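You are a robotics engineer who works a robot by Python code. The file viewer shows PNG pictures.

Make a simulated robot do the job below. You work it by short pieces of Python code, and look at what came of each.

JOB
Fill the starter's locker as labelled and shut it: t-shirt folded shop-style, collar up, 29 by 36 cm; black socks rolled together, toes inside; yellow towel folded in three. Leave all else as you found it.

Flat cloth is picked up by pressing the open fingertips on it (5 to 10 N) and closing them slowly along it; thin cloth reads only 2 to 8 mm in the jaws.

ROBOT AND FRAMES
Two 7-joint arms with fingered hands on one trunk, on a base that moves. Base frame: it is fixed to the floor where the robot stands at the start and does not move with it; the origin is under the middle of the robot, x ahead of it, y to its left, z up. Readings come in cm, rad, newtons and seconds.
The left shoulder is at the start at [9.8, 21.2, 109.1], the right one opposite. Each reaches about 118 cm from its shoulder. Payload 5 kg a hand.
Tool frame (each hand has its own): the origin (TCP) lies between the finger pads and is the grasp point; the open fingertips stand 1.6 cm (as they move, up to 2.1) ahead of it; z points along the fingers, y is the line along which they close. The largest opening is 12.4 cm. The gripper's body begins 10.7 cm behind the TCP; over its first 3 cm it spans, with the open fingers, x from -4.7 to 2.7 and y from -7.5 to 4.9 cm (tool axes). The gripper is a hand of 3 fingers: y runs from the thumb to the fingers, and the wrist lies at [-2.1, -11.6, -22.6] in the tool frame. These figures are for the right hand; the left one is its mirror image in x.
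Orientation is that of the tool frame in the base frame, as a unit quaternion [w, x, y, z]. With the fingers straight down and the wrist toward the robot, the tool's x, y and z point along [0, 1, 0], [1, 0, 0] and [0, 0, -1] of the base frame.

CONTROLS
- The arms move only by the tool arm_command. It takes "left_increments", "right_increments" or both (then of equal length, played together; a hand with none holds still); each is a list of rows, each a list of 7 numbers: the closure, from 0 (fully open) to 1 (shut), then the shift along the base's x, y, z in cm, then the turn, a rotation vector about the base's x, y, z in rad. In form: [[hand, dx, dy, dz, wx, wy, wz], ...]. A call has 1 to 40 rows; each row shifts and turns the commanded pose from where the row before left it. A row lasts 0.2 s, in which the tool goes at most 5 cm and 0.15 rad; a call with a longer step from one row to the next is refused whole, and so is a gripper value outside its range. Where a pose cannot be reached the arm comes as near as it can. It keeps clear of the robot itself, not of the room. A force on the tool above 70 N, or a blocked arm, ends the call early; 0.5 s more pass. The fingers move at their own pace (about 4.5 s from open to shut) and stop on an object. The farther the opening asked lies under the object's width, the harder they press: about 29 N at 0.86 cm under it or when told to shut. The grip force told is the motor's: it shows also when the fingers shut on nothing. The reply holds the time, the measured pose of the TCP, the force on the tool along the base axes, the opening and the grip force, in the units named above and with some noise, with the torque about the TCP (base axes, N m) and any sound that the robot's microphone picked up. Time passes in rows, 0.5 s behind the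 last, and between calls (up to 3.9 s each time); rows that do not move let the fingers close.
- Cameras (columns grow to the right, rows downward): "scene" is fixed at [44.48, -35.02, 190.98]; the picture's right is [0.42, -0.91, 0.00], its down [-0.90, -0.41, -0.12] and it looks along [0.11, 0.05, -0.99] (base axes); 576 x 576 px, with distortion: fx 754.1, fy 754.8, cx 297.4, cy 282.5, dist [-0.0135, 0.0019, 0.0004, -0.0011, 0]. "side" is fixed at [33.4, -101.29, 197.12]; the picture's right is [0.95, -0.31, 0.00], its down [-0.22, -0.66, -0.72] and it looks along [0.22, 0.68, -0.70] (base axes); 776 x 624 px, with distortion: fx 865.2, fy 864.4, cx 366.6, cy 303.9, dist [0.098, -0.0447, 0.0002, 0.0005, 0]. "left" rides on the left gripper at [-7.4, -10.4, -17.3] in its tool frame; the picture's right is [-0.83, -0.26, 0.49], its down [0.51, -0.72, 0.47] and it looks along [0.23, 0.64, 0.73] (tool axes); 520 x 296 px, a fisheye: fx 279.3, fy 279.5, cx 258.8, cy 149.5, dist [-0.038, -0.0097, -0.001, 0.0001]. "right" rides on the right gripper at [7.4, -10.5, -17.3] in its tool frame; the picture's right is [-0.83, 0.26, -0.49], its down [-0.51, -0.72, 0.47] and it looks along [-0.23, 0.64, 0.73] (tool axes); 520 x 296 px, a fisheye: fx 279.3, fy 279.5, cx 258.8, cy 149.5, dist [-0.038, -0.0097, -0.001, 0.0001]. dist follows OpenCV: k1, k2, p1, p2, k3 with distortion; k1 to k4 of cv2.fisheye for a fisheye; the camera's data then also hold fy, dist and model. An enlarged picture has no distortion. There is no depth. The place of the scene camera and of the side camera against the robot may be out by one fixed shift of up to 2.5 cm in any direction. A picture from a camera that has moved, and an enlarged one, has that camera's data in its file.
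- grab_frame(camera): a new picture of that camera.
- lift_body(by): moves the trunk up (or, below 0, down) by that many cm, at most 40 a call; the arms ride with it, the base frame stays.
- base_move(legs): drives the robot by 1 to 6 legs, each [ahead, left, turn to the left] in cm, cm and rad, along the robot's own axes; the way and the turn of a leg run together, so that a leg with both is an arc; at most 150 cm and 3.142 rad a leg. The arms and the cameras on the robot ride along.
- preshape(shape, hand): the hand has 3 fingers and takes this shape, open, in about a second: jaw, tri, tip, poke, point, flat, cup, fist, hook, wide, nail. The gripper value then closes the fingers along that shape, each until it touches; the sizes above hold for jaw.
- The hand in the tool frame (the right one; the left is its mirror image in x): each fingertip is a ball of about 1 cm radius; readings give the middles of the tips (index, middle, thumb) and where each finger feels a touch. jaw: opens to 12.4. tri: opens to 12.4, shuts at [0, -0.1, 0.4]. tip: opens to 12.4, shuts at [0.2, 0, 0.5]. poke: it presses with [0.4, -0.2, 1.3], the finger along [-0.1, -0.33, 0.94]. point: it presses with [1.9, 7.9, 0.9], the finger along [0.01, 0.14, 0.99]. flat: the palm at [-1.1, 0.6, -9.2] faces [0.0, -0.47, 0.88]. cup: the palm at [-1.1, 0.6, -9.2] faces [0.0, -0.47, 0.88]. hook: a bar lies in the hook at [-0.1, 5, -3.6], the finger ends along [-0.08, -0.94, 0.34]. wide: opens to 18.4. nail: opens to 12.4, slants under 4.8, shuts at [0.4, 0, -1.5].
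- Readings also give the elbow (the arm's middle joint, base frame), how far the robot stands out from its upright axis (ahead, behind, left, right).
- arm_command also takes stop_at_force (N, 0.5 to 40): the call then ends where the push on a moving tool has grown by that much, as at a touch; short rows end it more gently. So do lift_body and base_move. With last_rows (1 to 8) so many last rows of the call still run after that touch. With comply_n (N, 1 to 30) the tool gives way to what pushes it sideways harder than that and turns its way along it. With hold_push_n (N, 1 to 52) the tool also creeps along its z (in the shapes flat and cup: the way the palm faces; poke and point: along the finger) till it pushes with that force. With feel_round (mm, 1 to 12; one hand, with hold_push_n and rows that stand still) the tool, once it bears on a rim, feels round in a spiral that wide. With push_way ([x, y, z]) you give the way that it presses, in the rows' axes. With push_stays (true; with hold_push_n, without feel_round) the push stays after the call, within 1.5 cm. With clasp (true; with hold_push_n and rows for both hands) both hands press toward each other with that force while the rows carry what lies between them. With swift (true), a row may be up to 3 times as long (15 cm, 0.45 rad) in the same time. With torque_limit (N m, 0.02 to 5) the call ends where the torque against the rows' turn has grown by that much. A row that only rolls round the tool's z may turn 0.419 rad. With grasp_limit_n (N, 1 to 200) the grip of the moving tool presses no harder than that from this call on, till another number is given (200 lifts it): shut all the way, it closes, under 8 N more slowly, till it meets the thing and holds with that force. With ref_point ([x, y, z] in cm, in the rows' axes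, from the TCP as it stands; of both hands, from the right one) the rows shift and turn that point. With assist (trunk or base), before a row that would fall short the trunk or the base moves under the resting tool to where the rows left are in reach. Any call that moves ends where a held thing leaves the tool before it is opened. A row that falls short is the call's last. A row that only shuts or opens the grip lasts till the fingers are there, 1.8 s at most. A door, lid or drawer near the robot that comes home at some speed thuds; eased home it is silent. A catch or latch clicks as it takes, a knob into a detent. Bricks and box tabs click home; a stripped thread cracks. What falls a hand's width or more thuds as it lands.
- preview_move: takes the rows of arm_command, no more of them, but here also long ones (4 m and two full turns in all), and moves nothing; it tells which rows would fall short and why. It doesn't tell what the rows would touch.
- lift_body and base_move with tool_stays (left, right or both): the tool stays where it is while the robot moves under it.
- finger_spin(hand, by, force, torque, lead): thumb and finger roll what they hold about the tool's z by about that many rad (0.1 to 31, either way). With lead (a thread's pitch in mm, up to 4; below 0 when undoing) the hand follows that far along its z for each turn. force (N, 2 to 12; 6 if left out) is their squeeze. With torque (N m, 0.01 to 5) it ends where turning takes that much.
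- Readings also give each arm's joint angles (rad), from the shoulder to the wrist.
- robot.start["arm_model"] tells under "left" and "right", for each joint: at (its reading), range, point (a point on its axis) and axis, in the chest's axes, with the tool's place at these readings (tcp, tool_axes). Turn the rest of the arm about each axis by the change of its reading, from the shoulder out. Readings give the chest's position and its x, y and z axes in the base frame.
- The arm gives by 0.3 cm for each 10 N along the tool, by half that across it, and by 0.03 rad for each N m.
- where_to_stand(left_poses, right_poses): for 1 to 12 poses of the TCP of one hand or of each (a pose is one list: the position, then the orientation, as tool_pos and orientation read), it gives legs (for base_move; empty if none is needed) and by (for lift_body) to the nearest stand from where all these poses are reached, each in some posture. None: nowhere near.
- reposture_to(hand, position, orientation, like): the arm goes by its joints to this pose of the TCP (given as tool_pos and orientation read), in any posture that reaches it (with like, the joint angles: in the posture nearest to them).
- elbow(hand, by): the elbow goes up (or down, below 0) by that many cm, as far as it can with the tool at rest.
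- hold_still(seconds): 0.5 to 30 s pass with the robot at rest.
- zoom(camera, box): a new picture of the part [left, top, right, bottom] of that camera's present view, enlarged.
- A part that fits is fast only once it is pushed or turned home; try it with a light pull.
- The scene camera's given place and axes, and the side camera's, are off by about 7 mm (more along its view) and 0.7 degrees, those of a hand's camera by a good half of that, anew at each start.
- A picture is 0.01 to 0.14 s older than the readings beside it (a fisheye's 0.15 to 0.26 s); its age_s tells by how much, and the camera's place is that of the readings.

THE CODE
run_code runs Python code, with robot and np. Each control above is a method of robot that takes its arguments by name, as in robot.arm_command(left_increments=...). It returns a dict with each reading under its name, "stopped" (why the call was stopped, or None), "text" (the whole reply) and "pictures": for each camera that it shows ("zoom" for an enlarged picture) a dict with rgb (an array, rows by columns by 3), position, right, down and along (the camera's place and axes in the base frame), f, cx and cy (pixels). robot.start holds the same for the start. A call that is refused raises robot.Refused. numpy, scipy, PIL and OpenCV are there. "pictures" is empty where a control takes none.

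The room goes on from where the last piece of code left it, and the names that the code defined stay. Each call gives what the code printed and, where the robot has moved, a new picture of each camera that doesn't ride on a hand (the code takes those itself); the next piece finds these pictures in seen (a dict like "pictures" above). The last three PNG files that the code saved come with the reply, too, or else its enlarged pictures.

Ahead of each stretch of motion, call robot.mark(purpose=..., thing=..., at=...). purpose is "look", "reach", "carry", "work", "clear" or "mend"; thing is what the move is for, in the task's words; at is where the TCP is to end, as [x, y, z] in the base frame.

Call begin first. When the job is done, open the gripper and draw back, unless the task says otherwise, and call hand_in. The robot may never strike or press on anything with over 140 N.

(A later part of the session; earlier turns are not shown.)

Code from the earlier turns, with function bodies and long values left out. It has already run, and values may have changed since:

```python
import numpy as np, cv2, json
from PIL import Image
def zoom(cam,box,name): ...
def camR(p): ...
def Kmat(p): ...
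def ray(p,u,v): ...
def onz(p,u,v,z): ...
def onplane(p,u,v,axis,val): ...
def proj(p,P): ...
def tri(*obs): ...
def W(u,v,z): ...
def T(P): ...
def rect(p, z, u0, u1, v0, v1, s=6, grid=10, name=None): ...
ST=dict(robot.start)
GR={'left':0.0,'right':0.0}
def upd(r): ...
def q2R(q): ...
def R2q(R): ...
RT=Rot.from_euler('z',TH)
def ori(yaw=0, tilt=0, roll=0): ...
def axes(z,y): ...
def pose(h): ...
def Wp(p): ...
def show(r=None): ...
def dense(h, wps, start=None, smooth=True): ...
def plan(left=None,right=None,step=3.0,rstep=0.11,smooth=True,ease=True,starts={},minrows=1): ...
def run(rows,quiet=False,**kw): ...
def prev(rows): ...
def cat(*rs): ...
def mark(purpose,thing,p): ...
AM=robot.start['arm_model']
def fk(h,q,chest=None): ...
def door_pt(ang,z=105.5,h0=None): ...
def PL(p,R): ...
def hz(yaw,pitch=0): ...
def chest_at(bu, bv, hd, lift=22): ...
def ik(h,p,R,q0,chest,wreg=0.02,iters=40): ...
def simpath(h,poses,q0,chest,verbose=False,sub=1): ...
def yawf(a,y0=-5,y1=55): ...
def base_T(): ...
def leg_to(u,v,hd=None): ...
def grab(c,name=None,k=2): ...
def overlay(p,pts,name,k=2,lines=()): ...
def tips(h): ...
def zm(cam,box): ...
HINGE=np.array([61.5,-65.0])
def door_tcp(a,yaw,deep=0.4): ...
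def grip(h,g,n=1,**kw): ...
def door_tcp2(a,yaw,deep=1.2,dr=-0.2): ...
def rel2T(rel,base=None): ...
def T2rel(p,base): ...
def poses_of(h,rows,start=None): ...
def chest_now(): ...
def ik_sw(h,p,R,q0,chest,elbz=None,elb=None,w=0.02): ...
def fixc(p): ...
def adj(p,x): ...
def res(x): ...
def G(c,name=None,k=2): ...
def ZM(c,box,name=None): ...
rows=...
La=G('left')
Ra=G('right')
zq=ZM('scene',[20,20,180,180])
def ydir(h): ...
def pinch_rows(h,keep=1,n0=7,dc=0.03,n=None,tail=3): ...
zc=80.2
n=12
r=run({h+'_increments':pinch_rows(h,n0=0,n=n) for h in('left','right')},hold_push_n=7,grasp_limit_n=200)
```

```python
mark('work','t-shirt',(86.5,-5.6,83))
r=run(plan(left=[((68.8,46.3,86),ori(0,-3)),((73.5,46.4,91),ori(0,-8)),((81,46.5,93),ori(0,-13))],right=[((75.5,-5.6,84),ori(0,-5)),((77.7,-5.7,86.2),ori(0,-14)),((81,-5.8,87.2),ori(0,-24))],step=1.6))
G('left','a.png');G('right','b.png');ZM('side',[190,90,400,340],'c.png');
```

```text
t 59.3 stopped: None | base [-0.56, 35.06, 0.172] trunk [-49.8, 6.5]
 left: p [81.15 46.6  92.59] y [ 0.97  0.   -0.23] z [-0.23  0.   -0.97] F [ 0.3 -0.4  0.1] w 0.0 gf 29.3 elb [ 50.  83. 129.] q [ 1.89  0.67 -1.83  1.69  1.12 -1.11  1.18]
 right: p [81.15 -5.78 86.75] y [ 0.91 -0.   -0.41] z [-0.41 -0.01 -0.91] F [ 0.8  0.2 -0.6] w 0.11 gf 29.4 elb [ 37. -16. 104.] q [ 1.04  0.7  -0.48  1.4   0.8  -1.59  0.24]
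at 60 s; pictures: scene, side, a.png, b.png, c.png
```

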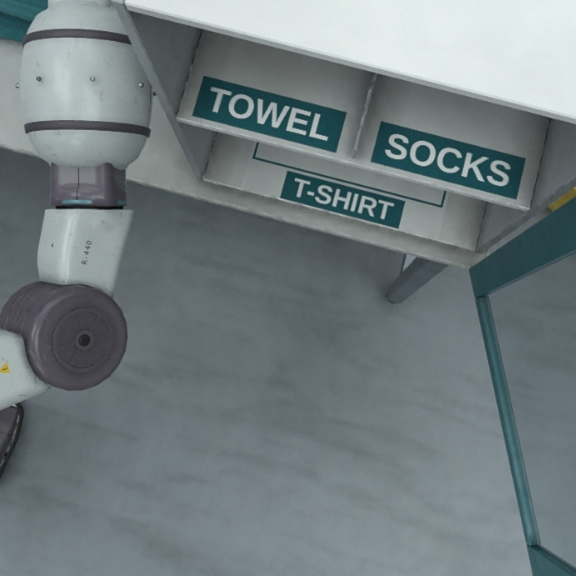

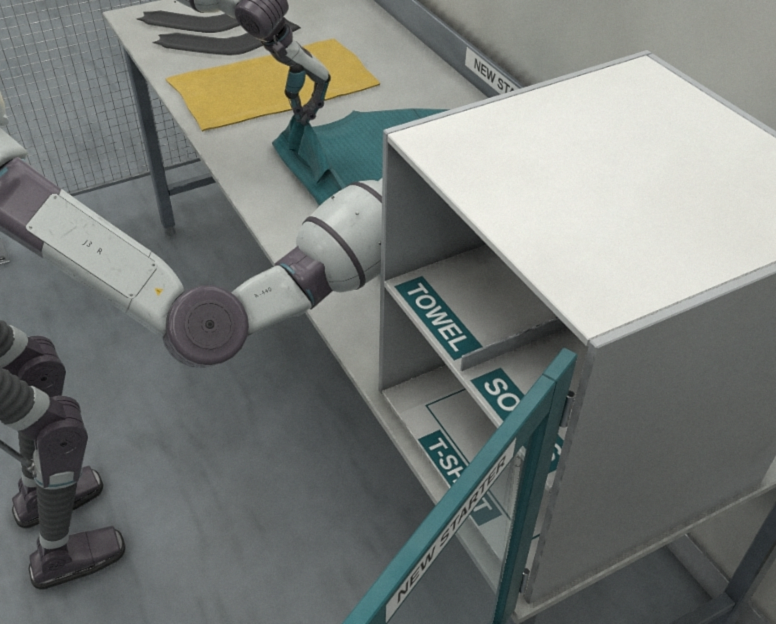

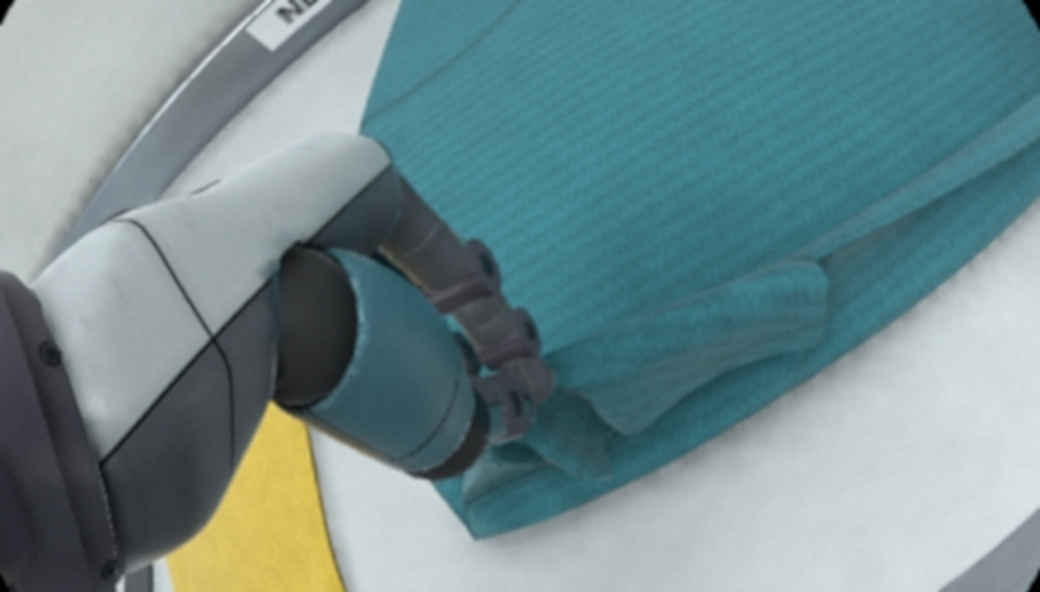

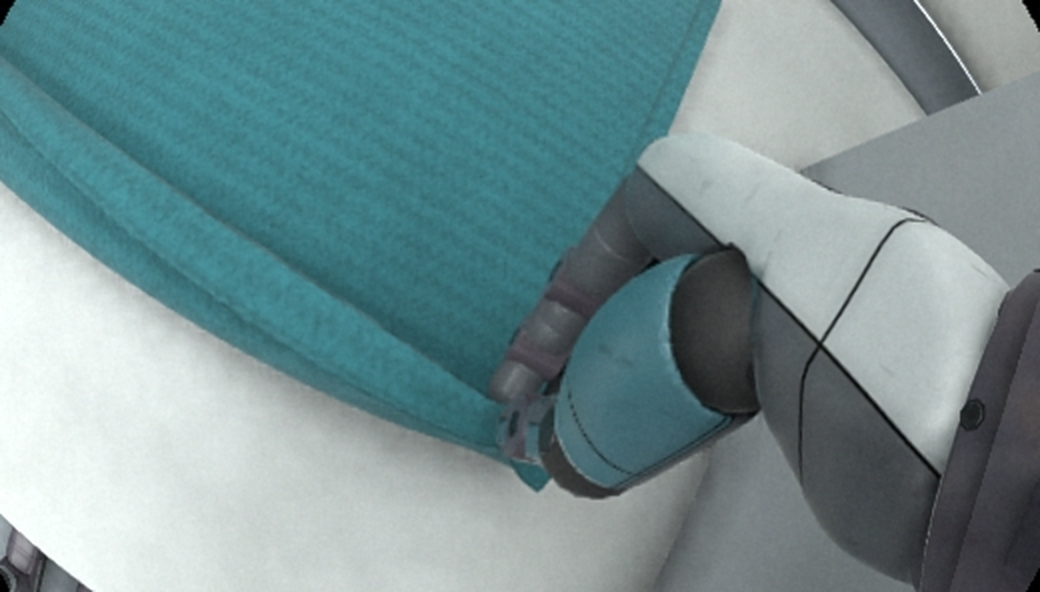

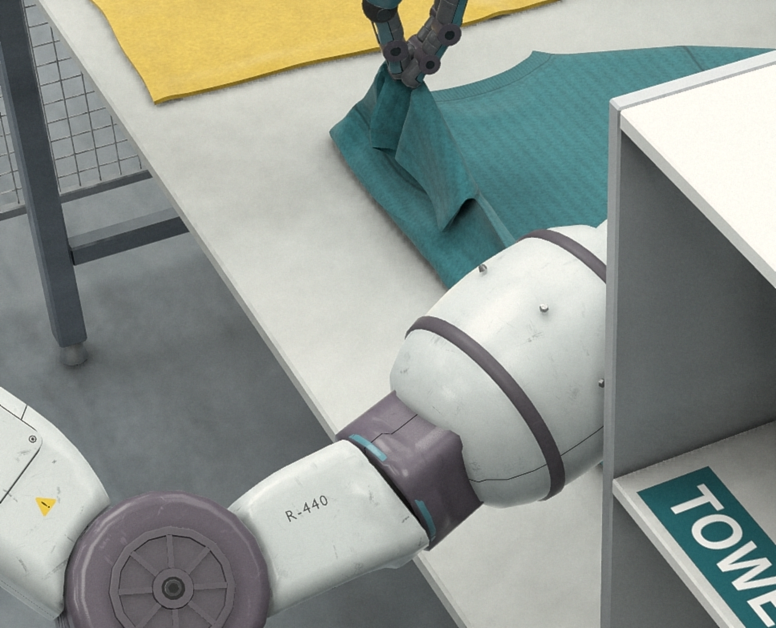

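```python
def views(z=81,u0=60,u1=140,v0=-20,v1=72,s=9,cams=('left','right','side'),grid=5):
    out={}
    for c,n in zip(cams,('a.png','b.png','c.png')):
        p=G(c) if c!='side' else ZM('side',[200,60,460,340])
        rect(p,z,u0,u1,v0,v1,s=s,grid=grid,name=n);out[c]=p
    return out
vv=views()
```

```text
at 60 s; pictures: a.png, b.png, c.png
```

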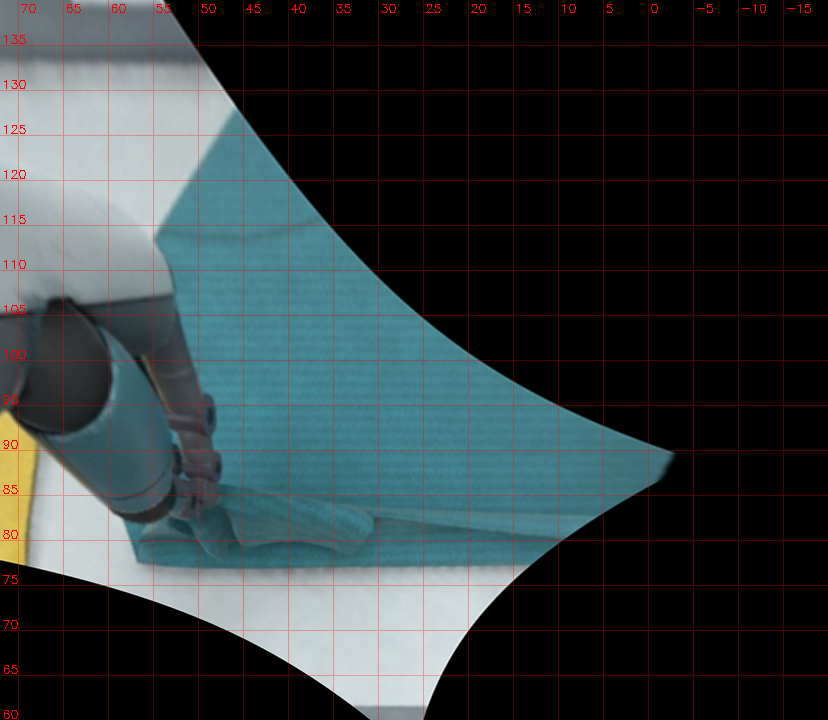

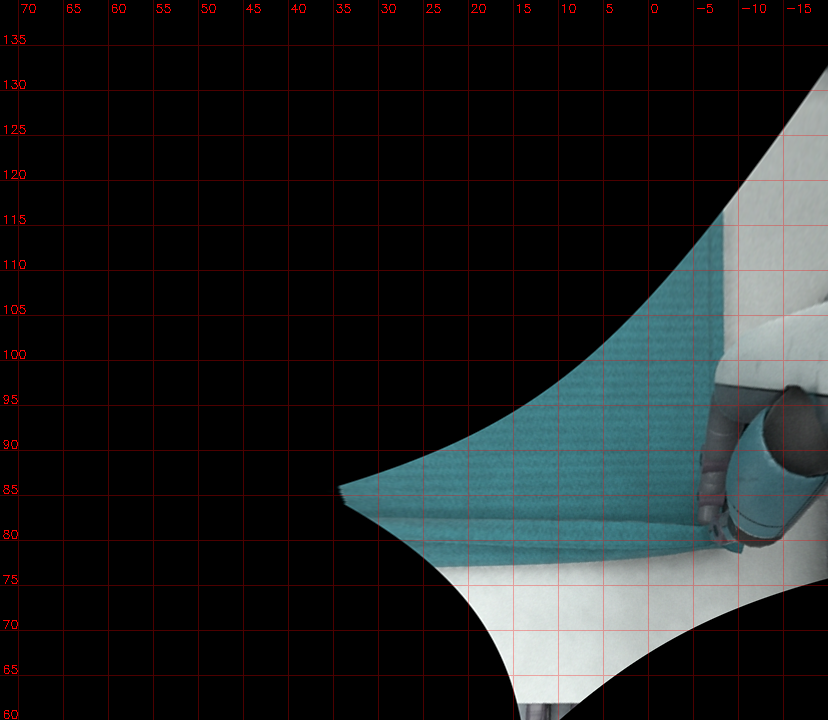

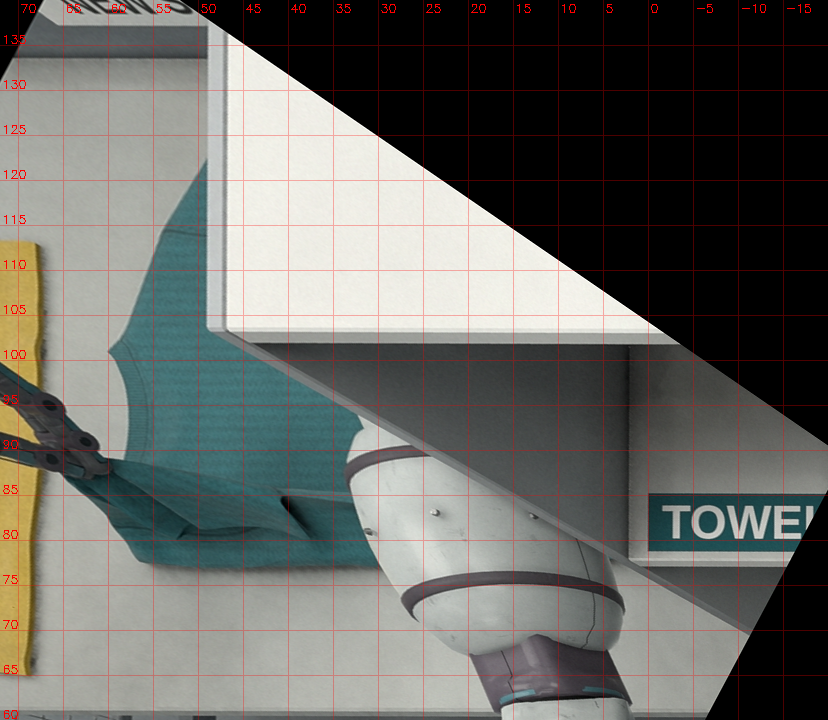

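```python
OFF=np.array([0.7,-0.7,0.0])
rows=plan(left=[((88.5,46.6,90),ori(0,-18)),((94,46.7,84.2),ori(0,-22))],right=[((84,-5.9,86.2),ori(0,-34)),((86.6,-6,83.8),ori(0,-42))],step=1.6)
prev(rows)
r=run(rows)
vv=views(z=80.8)
```

```text
preview 12 rows: every row is in reach
left fingertips at the last pose, as now bent (base frame): [[85.0, 61.3, 83.6], [84.7, 64.0, 83.5], [84.3, 62.3, 84.3]]
right fingertips at the last pose, as now bent (base frame): [[86.5, 9.7, 82.9], [86.9, 7.6, 82.9], [85.8, 8.6, 84.2]]
t 62.7 stopped: None | base [-0.57, 35.06, 0.172] trunk [-49.8, 6.5]
 left: p [93.99 46.71 84.24] y [ 0.93 -0.   -0.38] z [-0.38 -0.   -0.93] F [ 0.2 -0.5  0.1] w 0.0 gf 28.6 elb [ 55.  71. 123.] q [ 1.74  0.38 -1.76  0.99  1.4  -1.06  0.69]
 right: p [86.52 -5.97 83.82] y [ 0.74 -0.   -0.67] z [-0.67  0.   -0.74] F [ 1.1  0.1 -1.3] w 0.11 gf 29.0 elb [ 49.  -6. 110.] q [ 1.35  0.48 -0.62  0.74  0.77 -1.68  0.02]
at 63 s; pictures: scene, side, a.png, b.png, c.png
```

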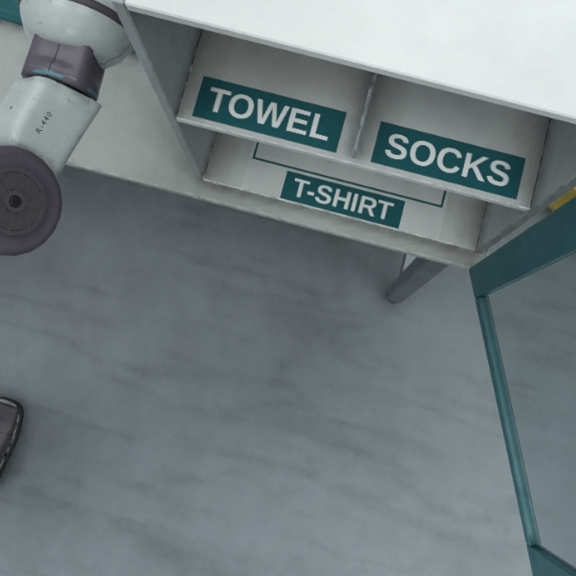

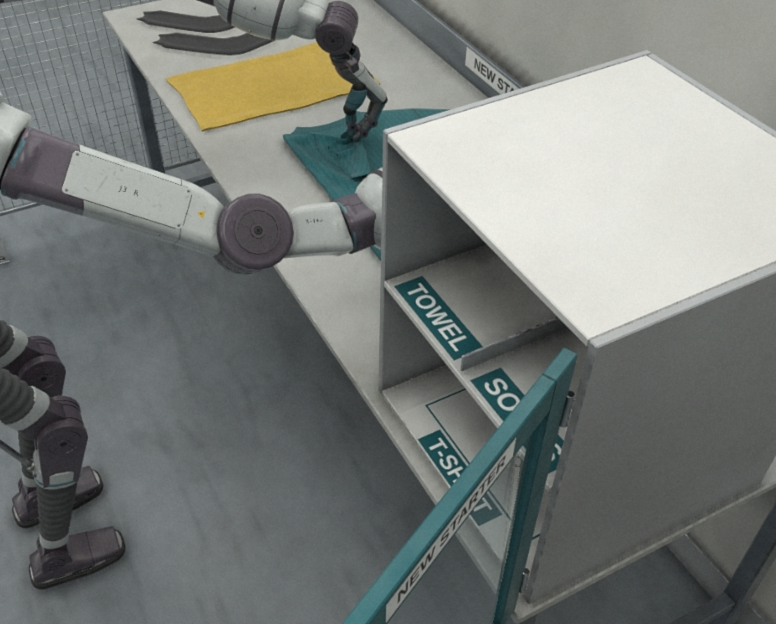

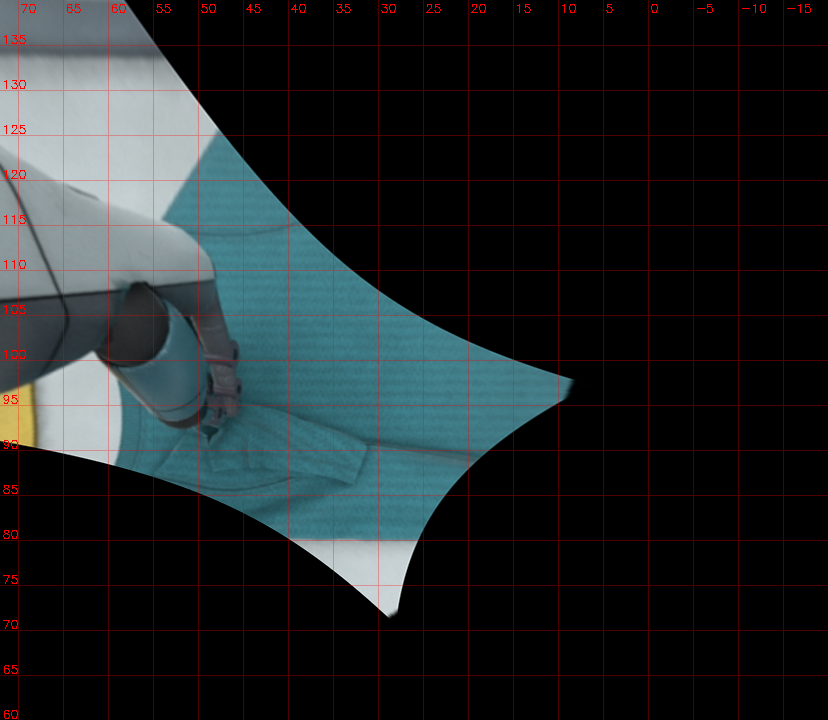

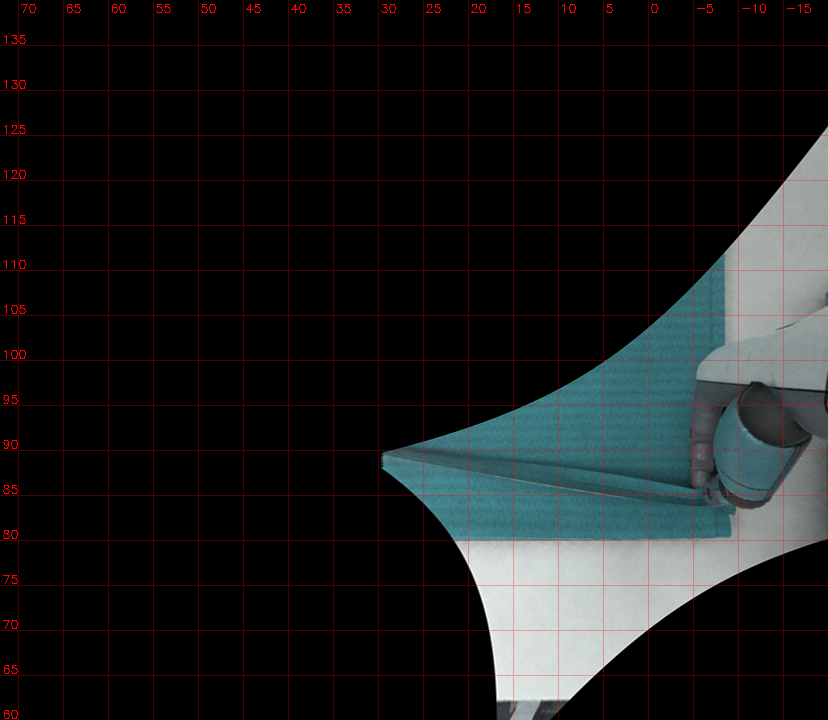

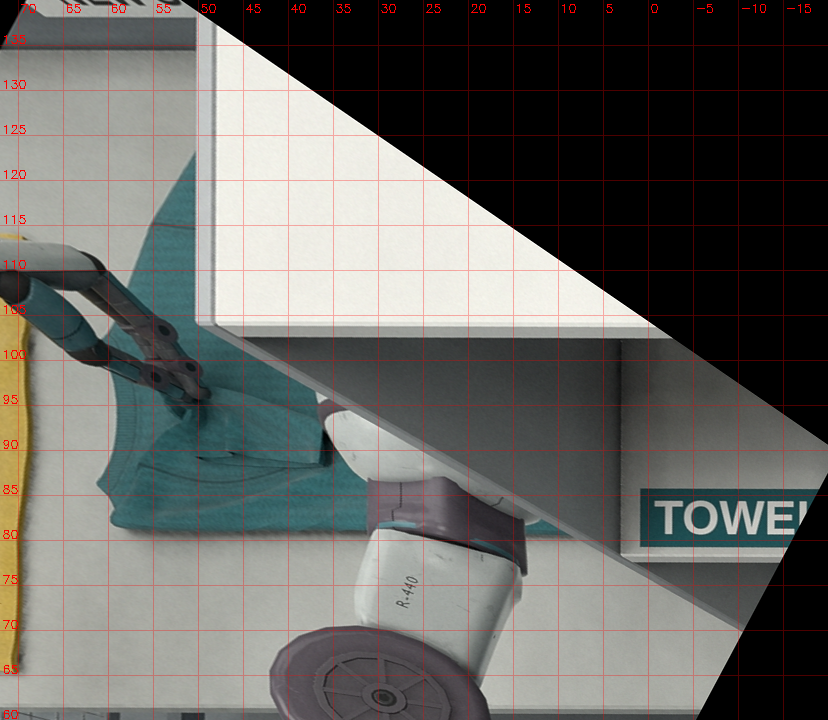

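```python
mark('clear','t-shirt',(91,-3,95))
rows1=plan(left=[((95.5,46.7,85.7),ori(0,-18),0.55)],right=[((88,-6,85.8),ori(0,-35),0.55)],step=0.3,rstep=0.03,ease=False,minrows=11)
rows2=plan(left=[((96,46.7,95),ori(0,0),0.6)],right=[((92,-3,95),ori(0,0),0.6)],starts={'left':((95.5,46.7,85.7),ori(0,-18)),'right':((88,-6,85.8),ori(0,-35))},step=2.5)
for h in rows2:
    for x in rows2[h]: x[0]=0.55
r=run(cat(rows1,rows2))
G('left','a.png');G('right','b.png');ZM('side',[250,80,400,260],'c.png');
```

```text
t 67.4 stopped: None | base [-0.56, 35.05, 0.172] trunk [-49.8, 6.5]
 left: p [96.03 46.66 94.87] y [1. 0. 0.] z [ 0.  0. -1.] F [-0.  -0.1  0. ] w 5.38 gf 0.0 elb [ 53.  78. 129.] q [ 1.88  0.55 -1.81  1.38  1.   -0.93  1.11]
 right: p [91.92 -3.02 94.97] y [ 1.   -0.   -0.01] z [-0.01  0.01 -1.  ] F [ 0.   0.  -0.3] w 5.42 gf 0.0 elb [ 39. -15. 105.] q [ 1.09  0.67 -0.46  1.45  0.68 -1.29  0.28]
at 67 s; pictures: scene, side, a.png, b.png, c.png
```

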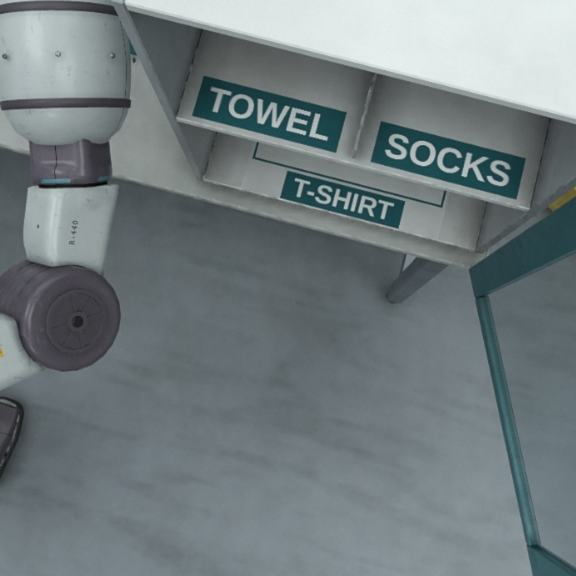

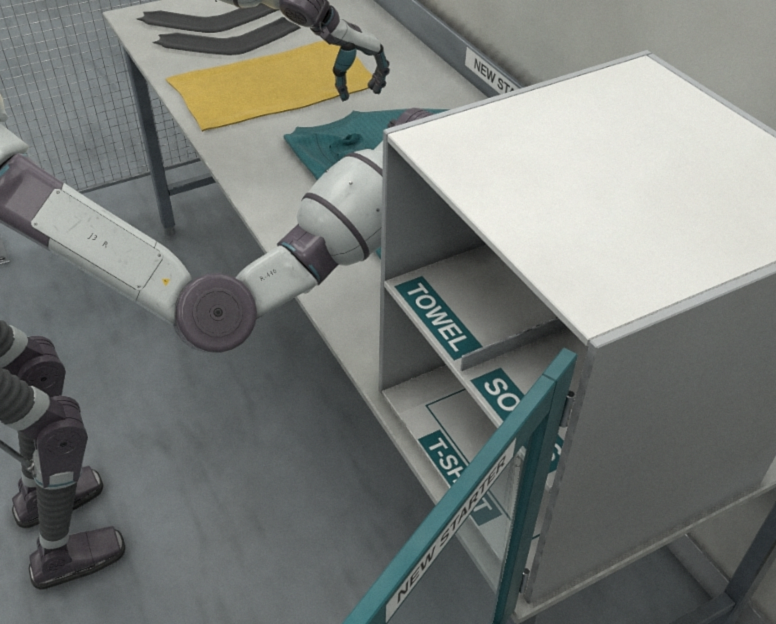

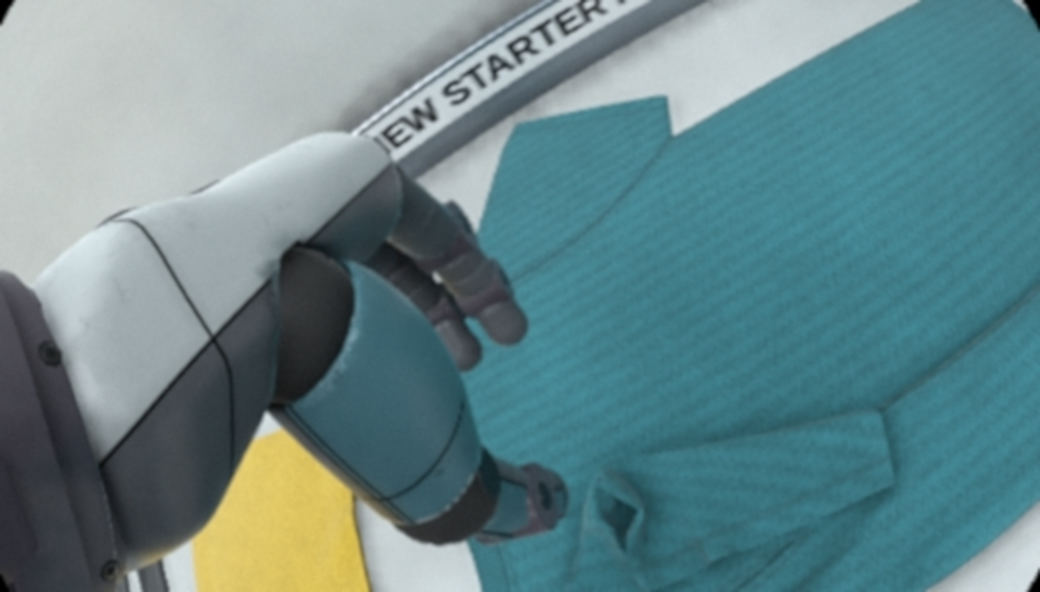

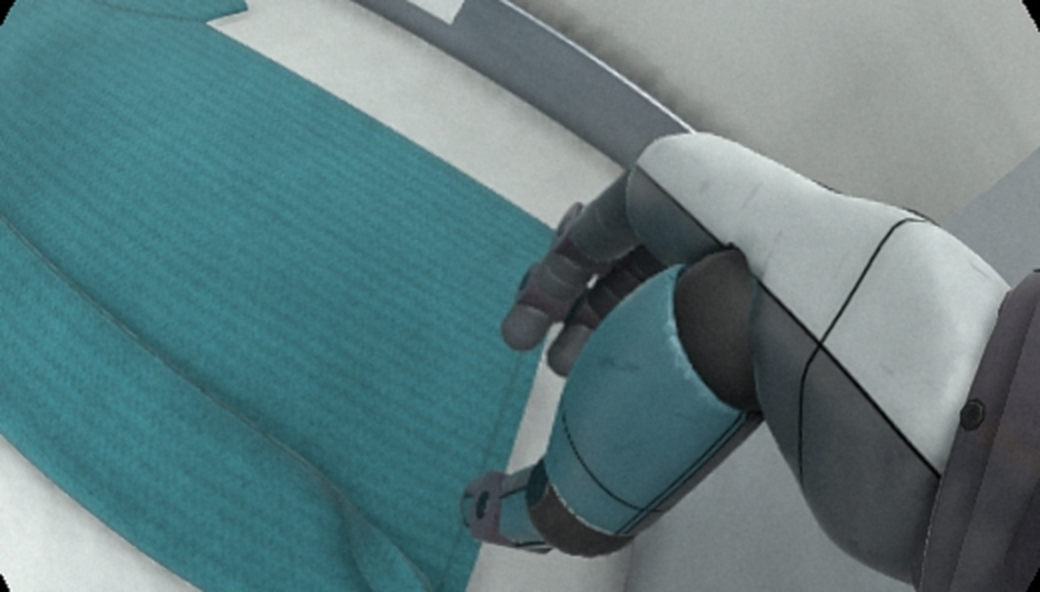

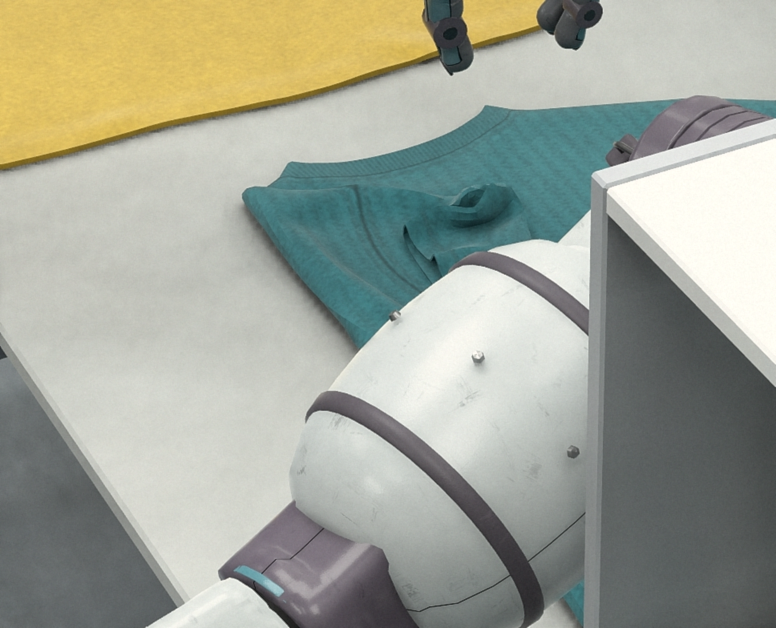

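```python
ZM('left',[260,190,460,296],'a.png');ZM('right',[130,200,270,296],'b.png')
p=G('left');q=G('right')
A=rect(p,80.5,70,140,-20,70,s=7,grid=5);B=rect(q,80.5,70,140,-20,70,s=7,grid=5)
Image.fromarray(np.vstack([A,B])).save('c.png')
```

```text
at 67 s; pictures: a.png, b.png, c.png
```

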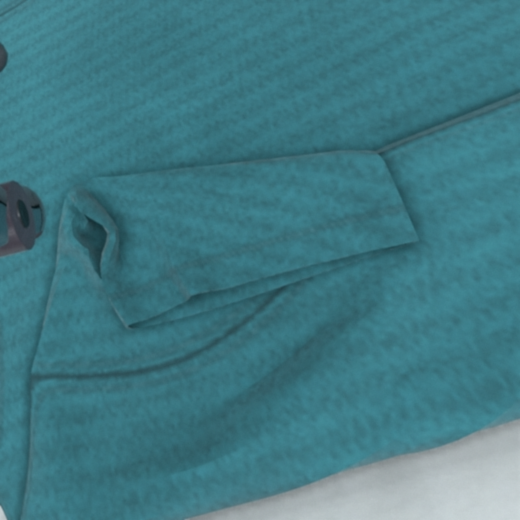

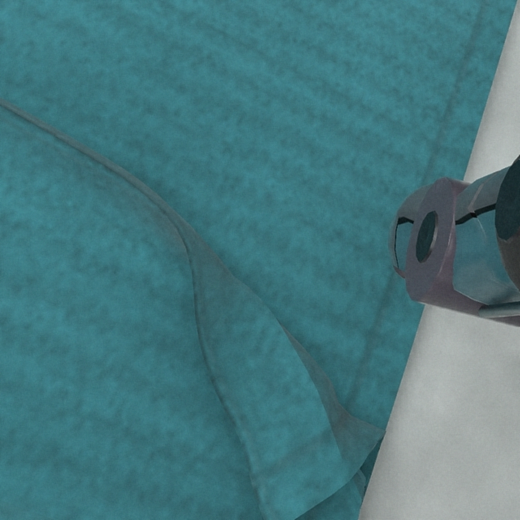

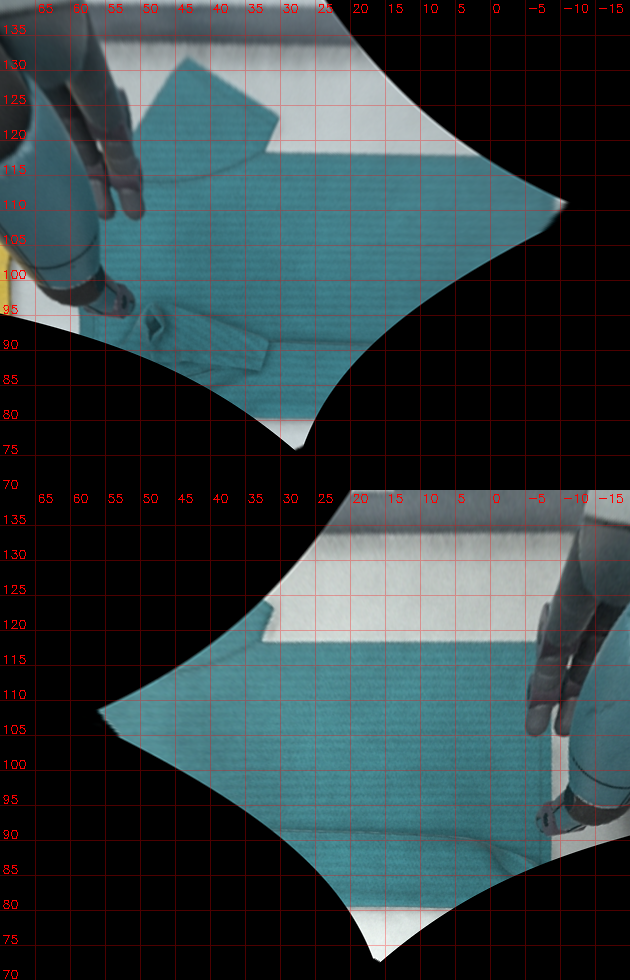

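```python
def boxdist(P,lo,hi):
    P=np.atleast_2d(P);d=np.maximum(np.maximum(lo-P,P-hi),0);return np.linalg.norm(d,axis=1)
BOXES={'lwall':([63.7,-22.3,80],[107.7,-20.9,134]),'rwall':([63.7,-65.1,80],[107.7,-63.7,134]),'top':([63.7,-65.1,132.6],[107.7,-20.9,134.1]),'shelf':([63.7,-65.1,106.1],[107.7,-20.9,107.6]),'floor':([63.7,-65.1,80],[107.7,-20.9,81.5]),'back':([106.2,-65.1,80],[107.7,-20.9,134]),'div':([64.4,-43.2,107.6],[107,-42.4,111]),'table':([61.3,-65.7,77],[136,141,80]),'rail':([134.5,-65.7,80],[137,141,90]),'wall':([137,-200,0],[150,300,300])}
DOOR=[114]
def spheres(h,q,chest):
    t,Rt,pts,axs=fk(h,q,chest);pts=T(pts);t=T(t);Rt=RT.inv().as_matrix()@Rt;ax6=T(axs[5]);ax4=T(axs[3])
    S=[];sh,el,wr=pts[1],pts[3],pts[5];e2=pts[4];d=(wr-e2)/np.linalg.norm(wr-e2)
    for k in np.linspace(0.2,0.9,6): S.append(('upper',sh+(el-sh)*k,6.0))
    for k in(-2.5,2.5): S.append(('elbow',el+ax4*k,6.8))
    S.append(('fore',(el+e2)/2,5))
    for k,r in((30,5),(24,7.3),(19,7.6),(14,7.2),(9,5)): S.append(('fore',wr-d*k,r))
    for k in(-1.2,1.2): S.append(('wrist',wr+ax6*k,5.9))
    m=1 if h=='right' else -1
    for nm,p,r in(('cam',(7.6,-11,-18.3),2.6),('hand',(-2,-7,-16.5),3.9),('hand',(-1,-2.5,-13),3.6),('hand',(-0.7,2,-10.5),3.2),('thumbbase',(0.3,-4.5,-8.5),2.3)):
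        S.append((nm,t+Rt@np.array([p[0]*m,p[1],p[2]]),r))
    return S
def doordist(P):
    a=np.radians(DOOR[0]);d=np.array([-np.sin(a),np.cos(a)]);n=np.array([np.cos(a),np.sin(a)]);x=P[:2]-HINGE
    return boxdist(np.array([x@d,x@n,P[2]]),np.array([0,0,80.5]),np.array([44,2.3,134]))[0]
def clear(h,q,chest,skip=()):
    best={}
    for nm,c,r in spheres(h,q,chest):
        for b,(lo,hi) in BOXES.items():
            if b in skip: continue
            d=boxdist(c,np.array(lo),np.array(hi))[0]-r
            if d<best.get(b,(99,))[0]: best[b]=(round(float(d),1),nm)
        d=doordist(c)-r
        if d<best.get('door',(99,))[0]: best['door']=(round(float(d),1),nm)
    return {k:v for k,v in best.items() if v[0]<5}
def simc(h,poses,q0,chest):
    q=q0;lim=np.array(AM[h]['range']);out=[]
    for p,R in poses:
        q,e,er,pts=ik(h,p,R,q,chest);m=np.minimum(q-lim[:,0],lim[:,1]-q);out.append(q)
        print(np.array(p).round(0),'err %.1f'%(e+er*20),'q',q,'elb',pts[3].round(0),'m%.2f j%d'%(m.min(),m.argmin()+1),clear(h,q,chest))
    return out
c=chest_at(27.5,46,0)
simc('right',[((114,8,95),ori()),((116,0,88),ori(-8)),((117,-5.5,81.8),ori(-8)),((114,-5.5,86),ori(-8,12)),((109,-5.5,87.5),ori(-8,28)),((102,-5.5,84),ori(-8,55)),((99,-3,92),ori(-8,30))],ST['right_joint angles'],c)
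simc('left',[((118,58,95),ori()),((123.2,45.8,81.8),ori()),((117,45.8,90),ori(0,15)),((109,45.8,93),ori(0,28)),((95,45.8,85),ori(0,45))],ST['left_joint angles'],c);
```

```text
[114   8  95] err 0.0 q [ 1.09  0.67 -0.46  1.45  0.67 -1.29  0.28] elb [ 61.  -4. 105.] m0.72 j6 {}
[116   0  88] err 0.0 q [ 1.07  0.66 -0.44  1.25  0.62 -1.15  0.29] elb [ 60.  -3. 104.] m0.86 j6 {}
[117.  -6.  82.] err 0.0 q [ 1.08  0.65 -0.43  1.04  0.67 -0.99  0.15] elb [ 61.  -3. 104.] m1.01 j4 {}
[114.  -6.  86.] err 0.0 q [ 0.88  0.75 -0.35  1.35  0.59 -0.88  0.31] elb [ 54.  -7. 102.] m1.13 j6 {}
[109.  -6.  88.] err 0.0 q [ 0.59  0.8  -0.19  1.6   0.36 -0.63  0.51] elb [44. -9. 99.] m0.91 j4 {}
[102.  -6.  84.] err 0.0 q [ 0.28  0.46  0.17  1.62 -0.15 -0.02  0.61] elb [33.  3. 88.] m0.86 j2 {'table': (-0.5, 'fore')}
[99 -3 92] err 0.0 q [ 0.3   0.91 -0.04  1.93  0.25 -0.7   0.73] elb [ 35. -13. 102.] m0.58 j4 {}
[118  58  95] err 0.0 q [ 1.88  0.55 -1.81  1.38  1.   -0.93  1.1 ] elb [ 75.  89. 129.] m0.75 j3 {}
[123.  46.  82.] err 0.0 q [ 1.7   0.2  -1.83  0.92  0.97 -0.8   1.09] elb [ 79.  73. 120.] m0.60 j2 {}
[117.  46.  90.] err 0.0 q [ 1.81  0.4  -1.89  1.45  0.5  -0.97  1.59] elb [ 78.  83. 125.] m0.67 j3 {}
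[109.  46.  93.] err 0.0 q [ 1.79  0.5  -1.92  1.78  0.14 -1.22  1.84] elb [ 76.  87. 124.] m0.64 j3 {}
[95. 46. 85.] err 0.0 q [ 1.41  0.54 -1.9   1.95 -0.52 -1.55  1.9 ] elb [ 69.  89. 109.] m0.45 j6 {}
at 67 s; pictures: none, as the robot has not moved
```

```python
mark('reach','t-shirt',(117,-5.5,81.8))
r=upd(robot.base_move(legs=[leg_to(28,45.5,0)]));show(r)
p=G('left');q=G('right')
A=rect(p,80.2,95,140,-20,70,s=10,grid=5);B=rect(q,80.2,95,140,-20,70,s=10,grid=5)
Image.fromarray(np.vstack([A,B])).save('c.png')
```

```text
t 69.8 stopped: None | base [19.34, 50.03, 0.176] trunk [-49.9, 6.4]
 left: p [118.27  58.08  94.92] y [ 1.    0.01 -0.  ] z [-0.  0. -1.] F [ 0.1 -0.1  0.2] w 5.38 gf 0.0 elb [ 75.  89. 129.] q [ 1.88  0.54 -1.81  1.38  1.   -0.94  1.1 ]
 right: p [114.35   8.37  95.04] y [ 1.    0.   -0.01] z [-0.01  0.01 -1.  ] F [ 0.9  0.  -0.2] w 5.42 gf 0.0 elb [ 61.  -3. 105.] q [ 1.09  0.67 -0.46  1.45  0.68 -1.29  0.28]
at 70 s; pictures: scene, side, c.png
```

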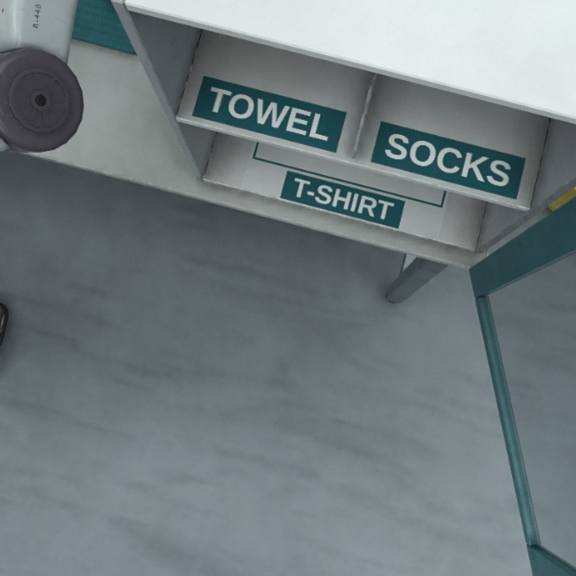

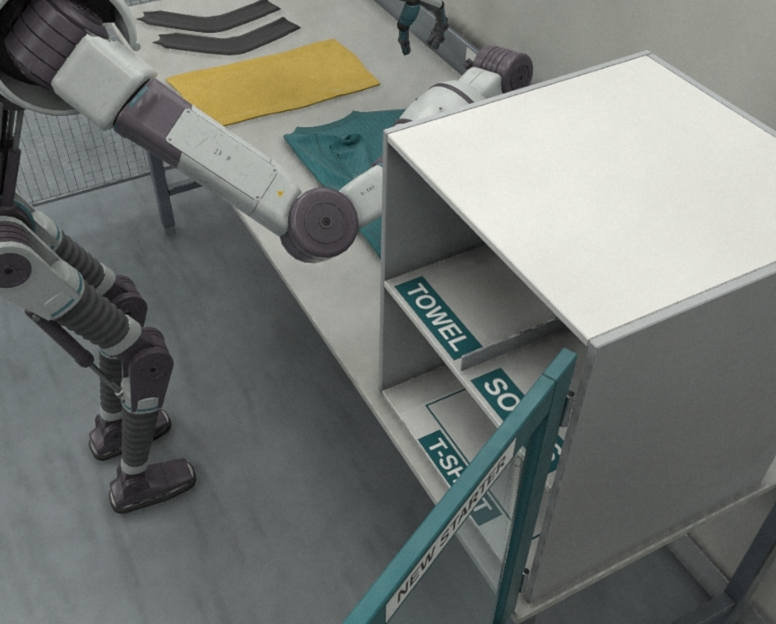

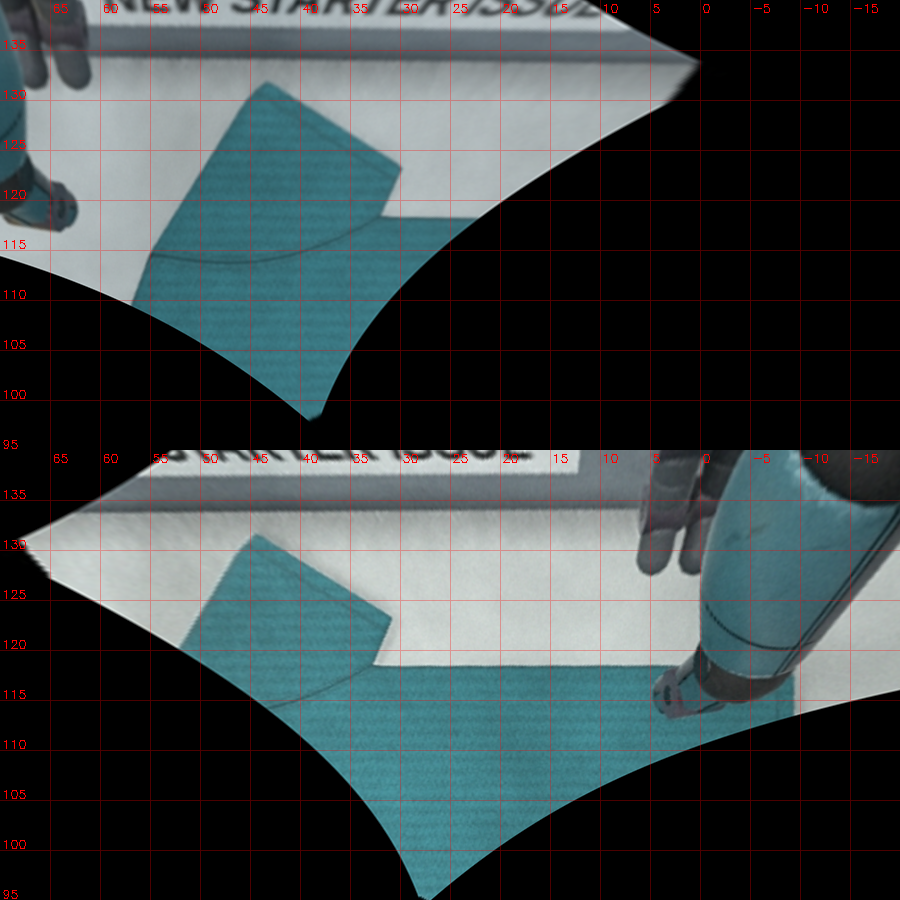

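```python
r=run(plan(left=[((122,48,88),ori(0,0),0.63),((123.2,45.3,82.8),ori(0,0),0.63)],right=[((116.3,-3,88),ori(),0.7),((116.75,-6,82.7),ori(),0.7)],step=3.0))
print(clear('right',ST['right_joint angles'],chest_now()))
Ra=G('right');overlay(Ra,[(t[0],t[1],zc) for t in tips('right')],'b.png')
La=G('left');overlay(La,[(t[0],t[1],zc) for t in tips('left')],'a.png');print(tips('right'),tips('left'))
rect(Ra,80.2,105,125,-15,10,s=25,grid=1,name='c.png');
```

```text
t 72.6 stopped: None | base [19.34, 50.04, 0.176] trunk [-49.9, 6.4]
 left: p [123.19  45.28  82.78] y [ 1. -0.  0.] z [ 0. -0. -1.] F [ 0.1 -0.1  0.1] w 4.59 gf 0.1 elb [ 79.  74. 120.] q [ 1.7   0.2  -1.8   0.94  0.95 -0.82  1.09]
 right: p [116.76  -6.07  82.67] y [ 1. -0.  0.] z [ 0. -0. -1.] F [ 0.2  0.5 -0.4] w 3.66 gf 0.0 elb [ 61.  -4. 105.] q [ 1.08  0.67 -0.41  1.03  0.8  -0.99 -0.05]
{}
[[119.6   -5.22  82.17]
 [119.57  -7.61  82.15]
 [113.8   -6.09  82.22]] [[126.36  44.38  82.32]
 [126.5   46.78  82.29]
 [119.77  45.28  82.39]]
at 73 s; pictures: scene, side, b.png, a.png, c.png
```

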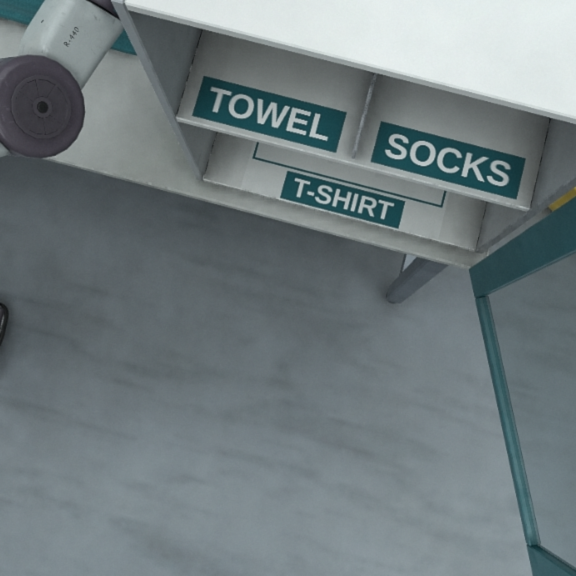

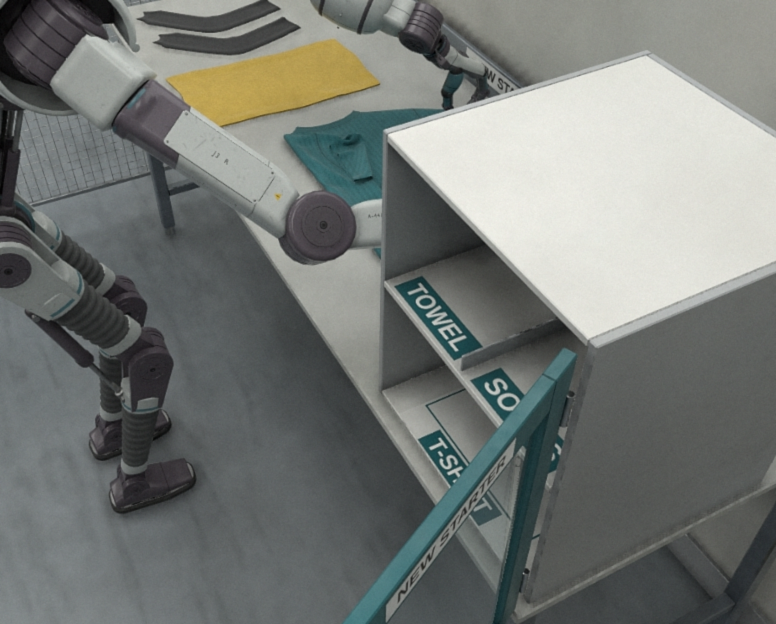

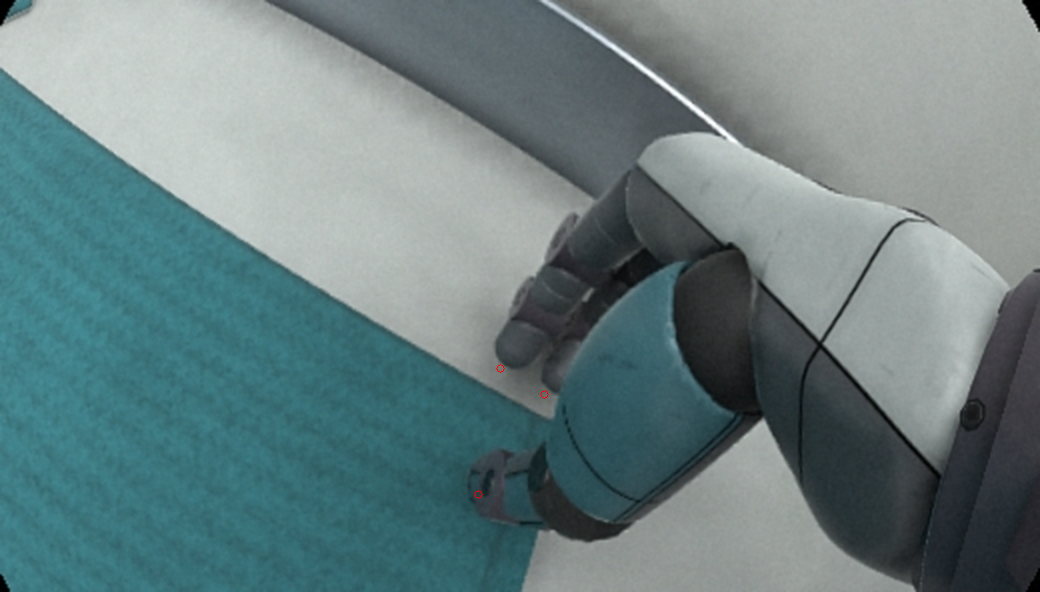

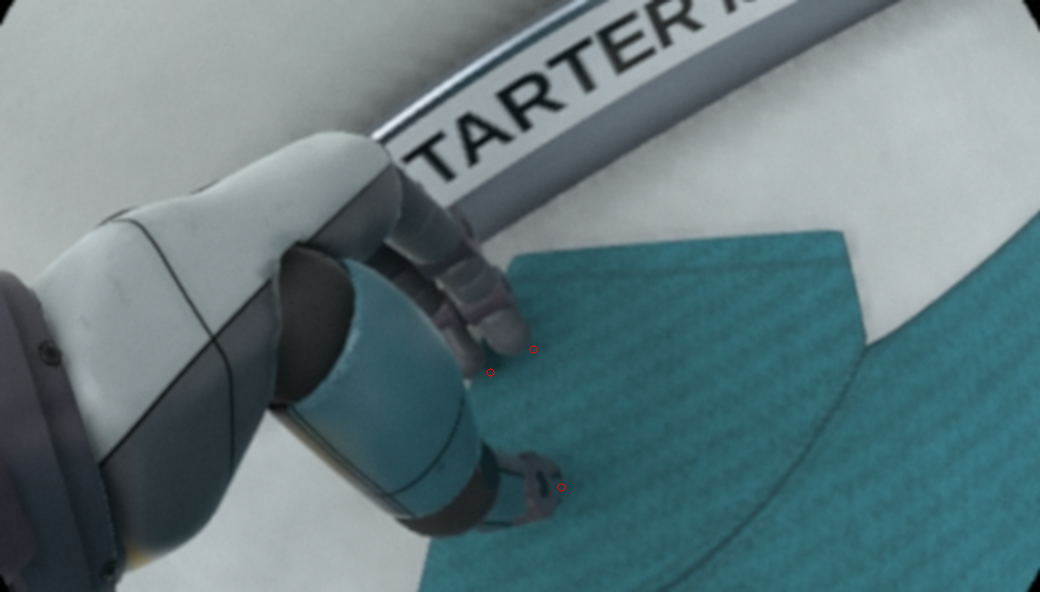

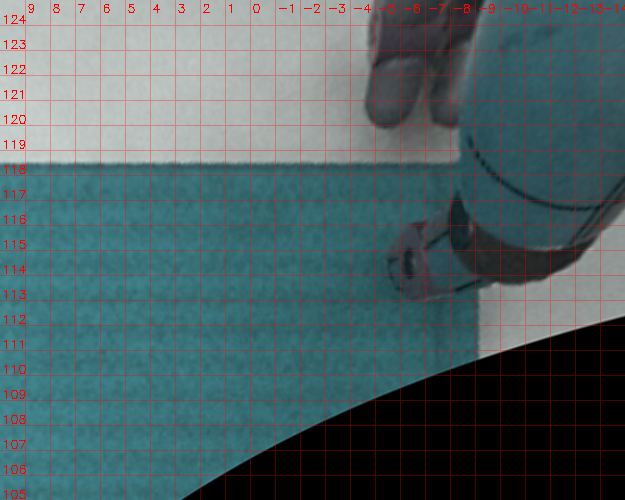

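```python
r=run({h+'_increments':pinch_rows(h,keep=-1,n0=7,n=12) for h in('left','right')},hold_push_n=7)
print(tips('left'),tips('right'))
ZM('left',[190,120,350,280],'a.png');ZM('right',[170,120,330,280],'b.png');
```

```text
t 77.5 stopped: None | base [19.33, 50.04, 0.176] trunk [-49.9, 6.4]
 left: p [121.02  45.32  81.86] y [ 1.   -0.    0.01] z [ 0.01 -0.   -1.  ] F [0.8 1.  6.5] w 0.38 gf 29.0 elb [ 79.  75. 120.] q [ 1.69  0.24 -1.8   1.02  0.89 -0.84  1.16]
 right: p [114.83  -6.02  81.71] y [ 1. -0.  0.] z [ 0. -0. -1.] F [ 0.7 -0.7  6.2] w 0.26 gf 28.8 elb [ 59.  -5. 104.] q [ 1.02  0.69 -0.4   1.09  0.8  -0.98 -0.03]
[[121.97  44.19  81.52]
 [121.78  46.87  81.47]
 [120.43  45.25  81.79]] [[115.95  -5.22  81.24]
 [115.48  -7.61  81.43]
 [114.29  -6.    81.6 ]]
at 78 s; pictures: scene, side, a.png, b.png
```

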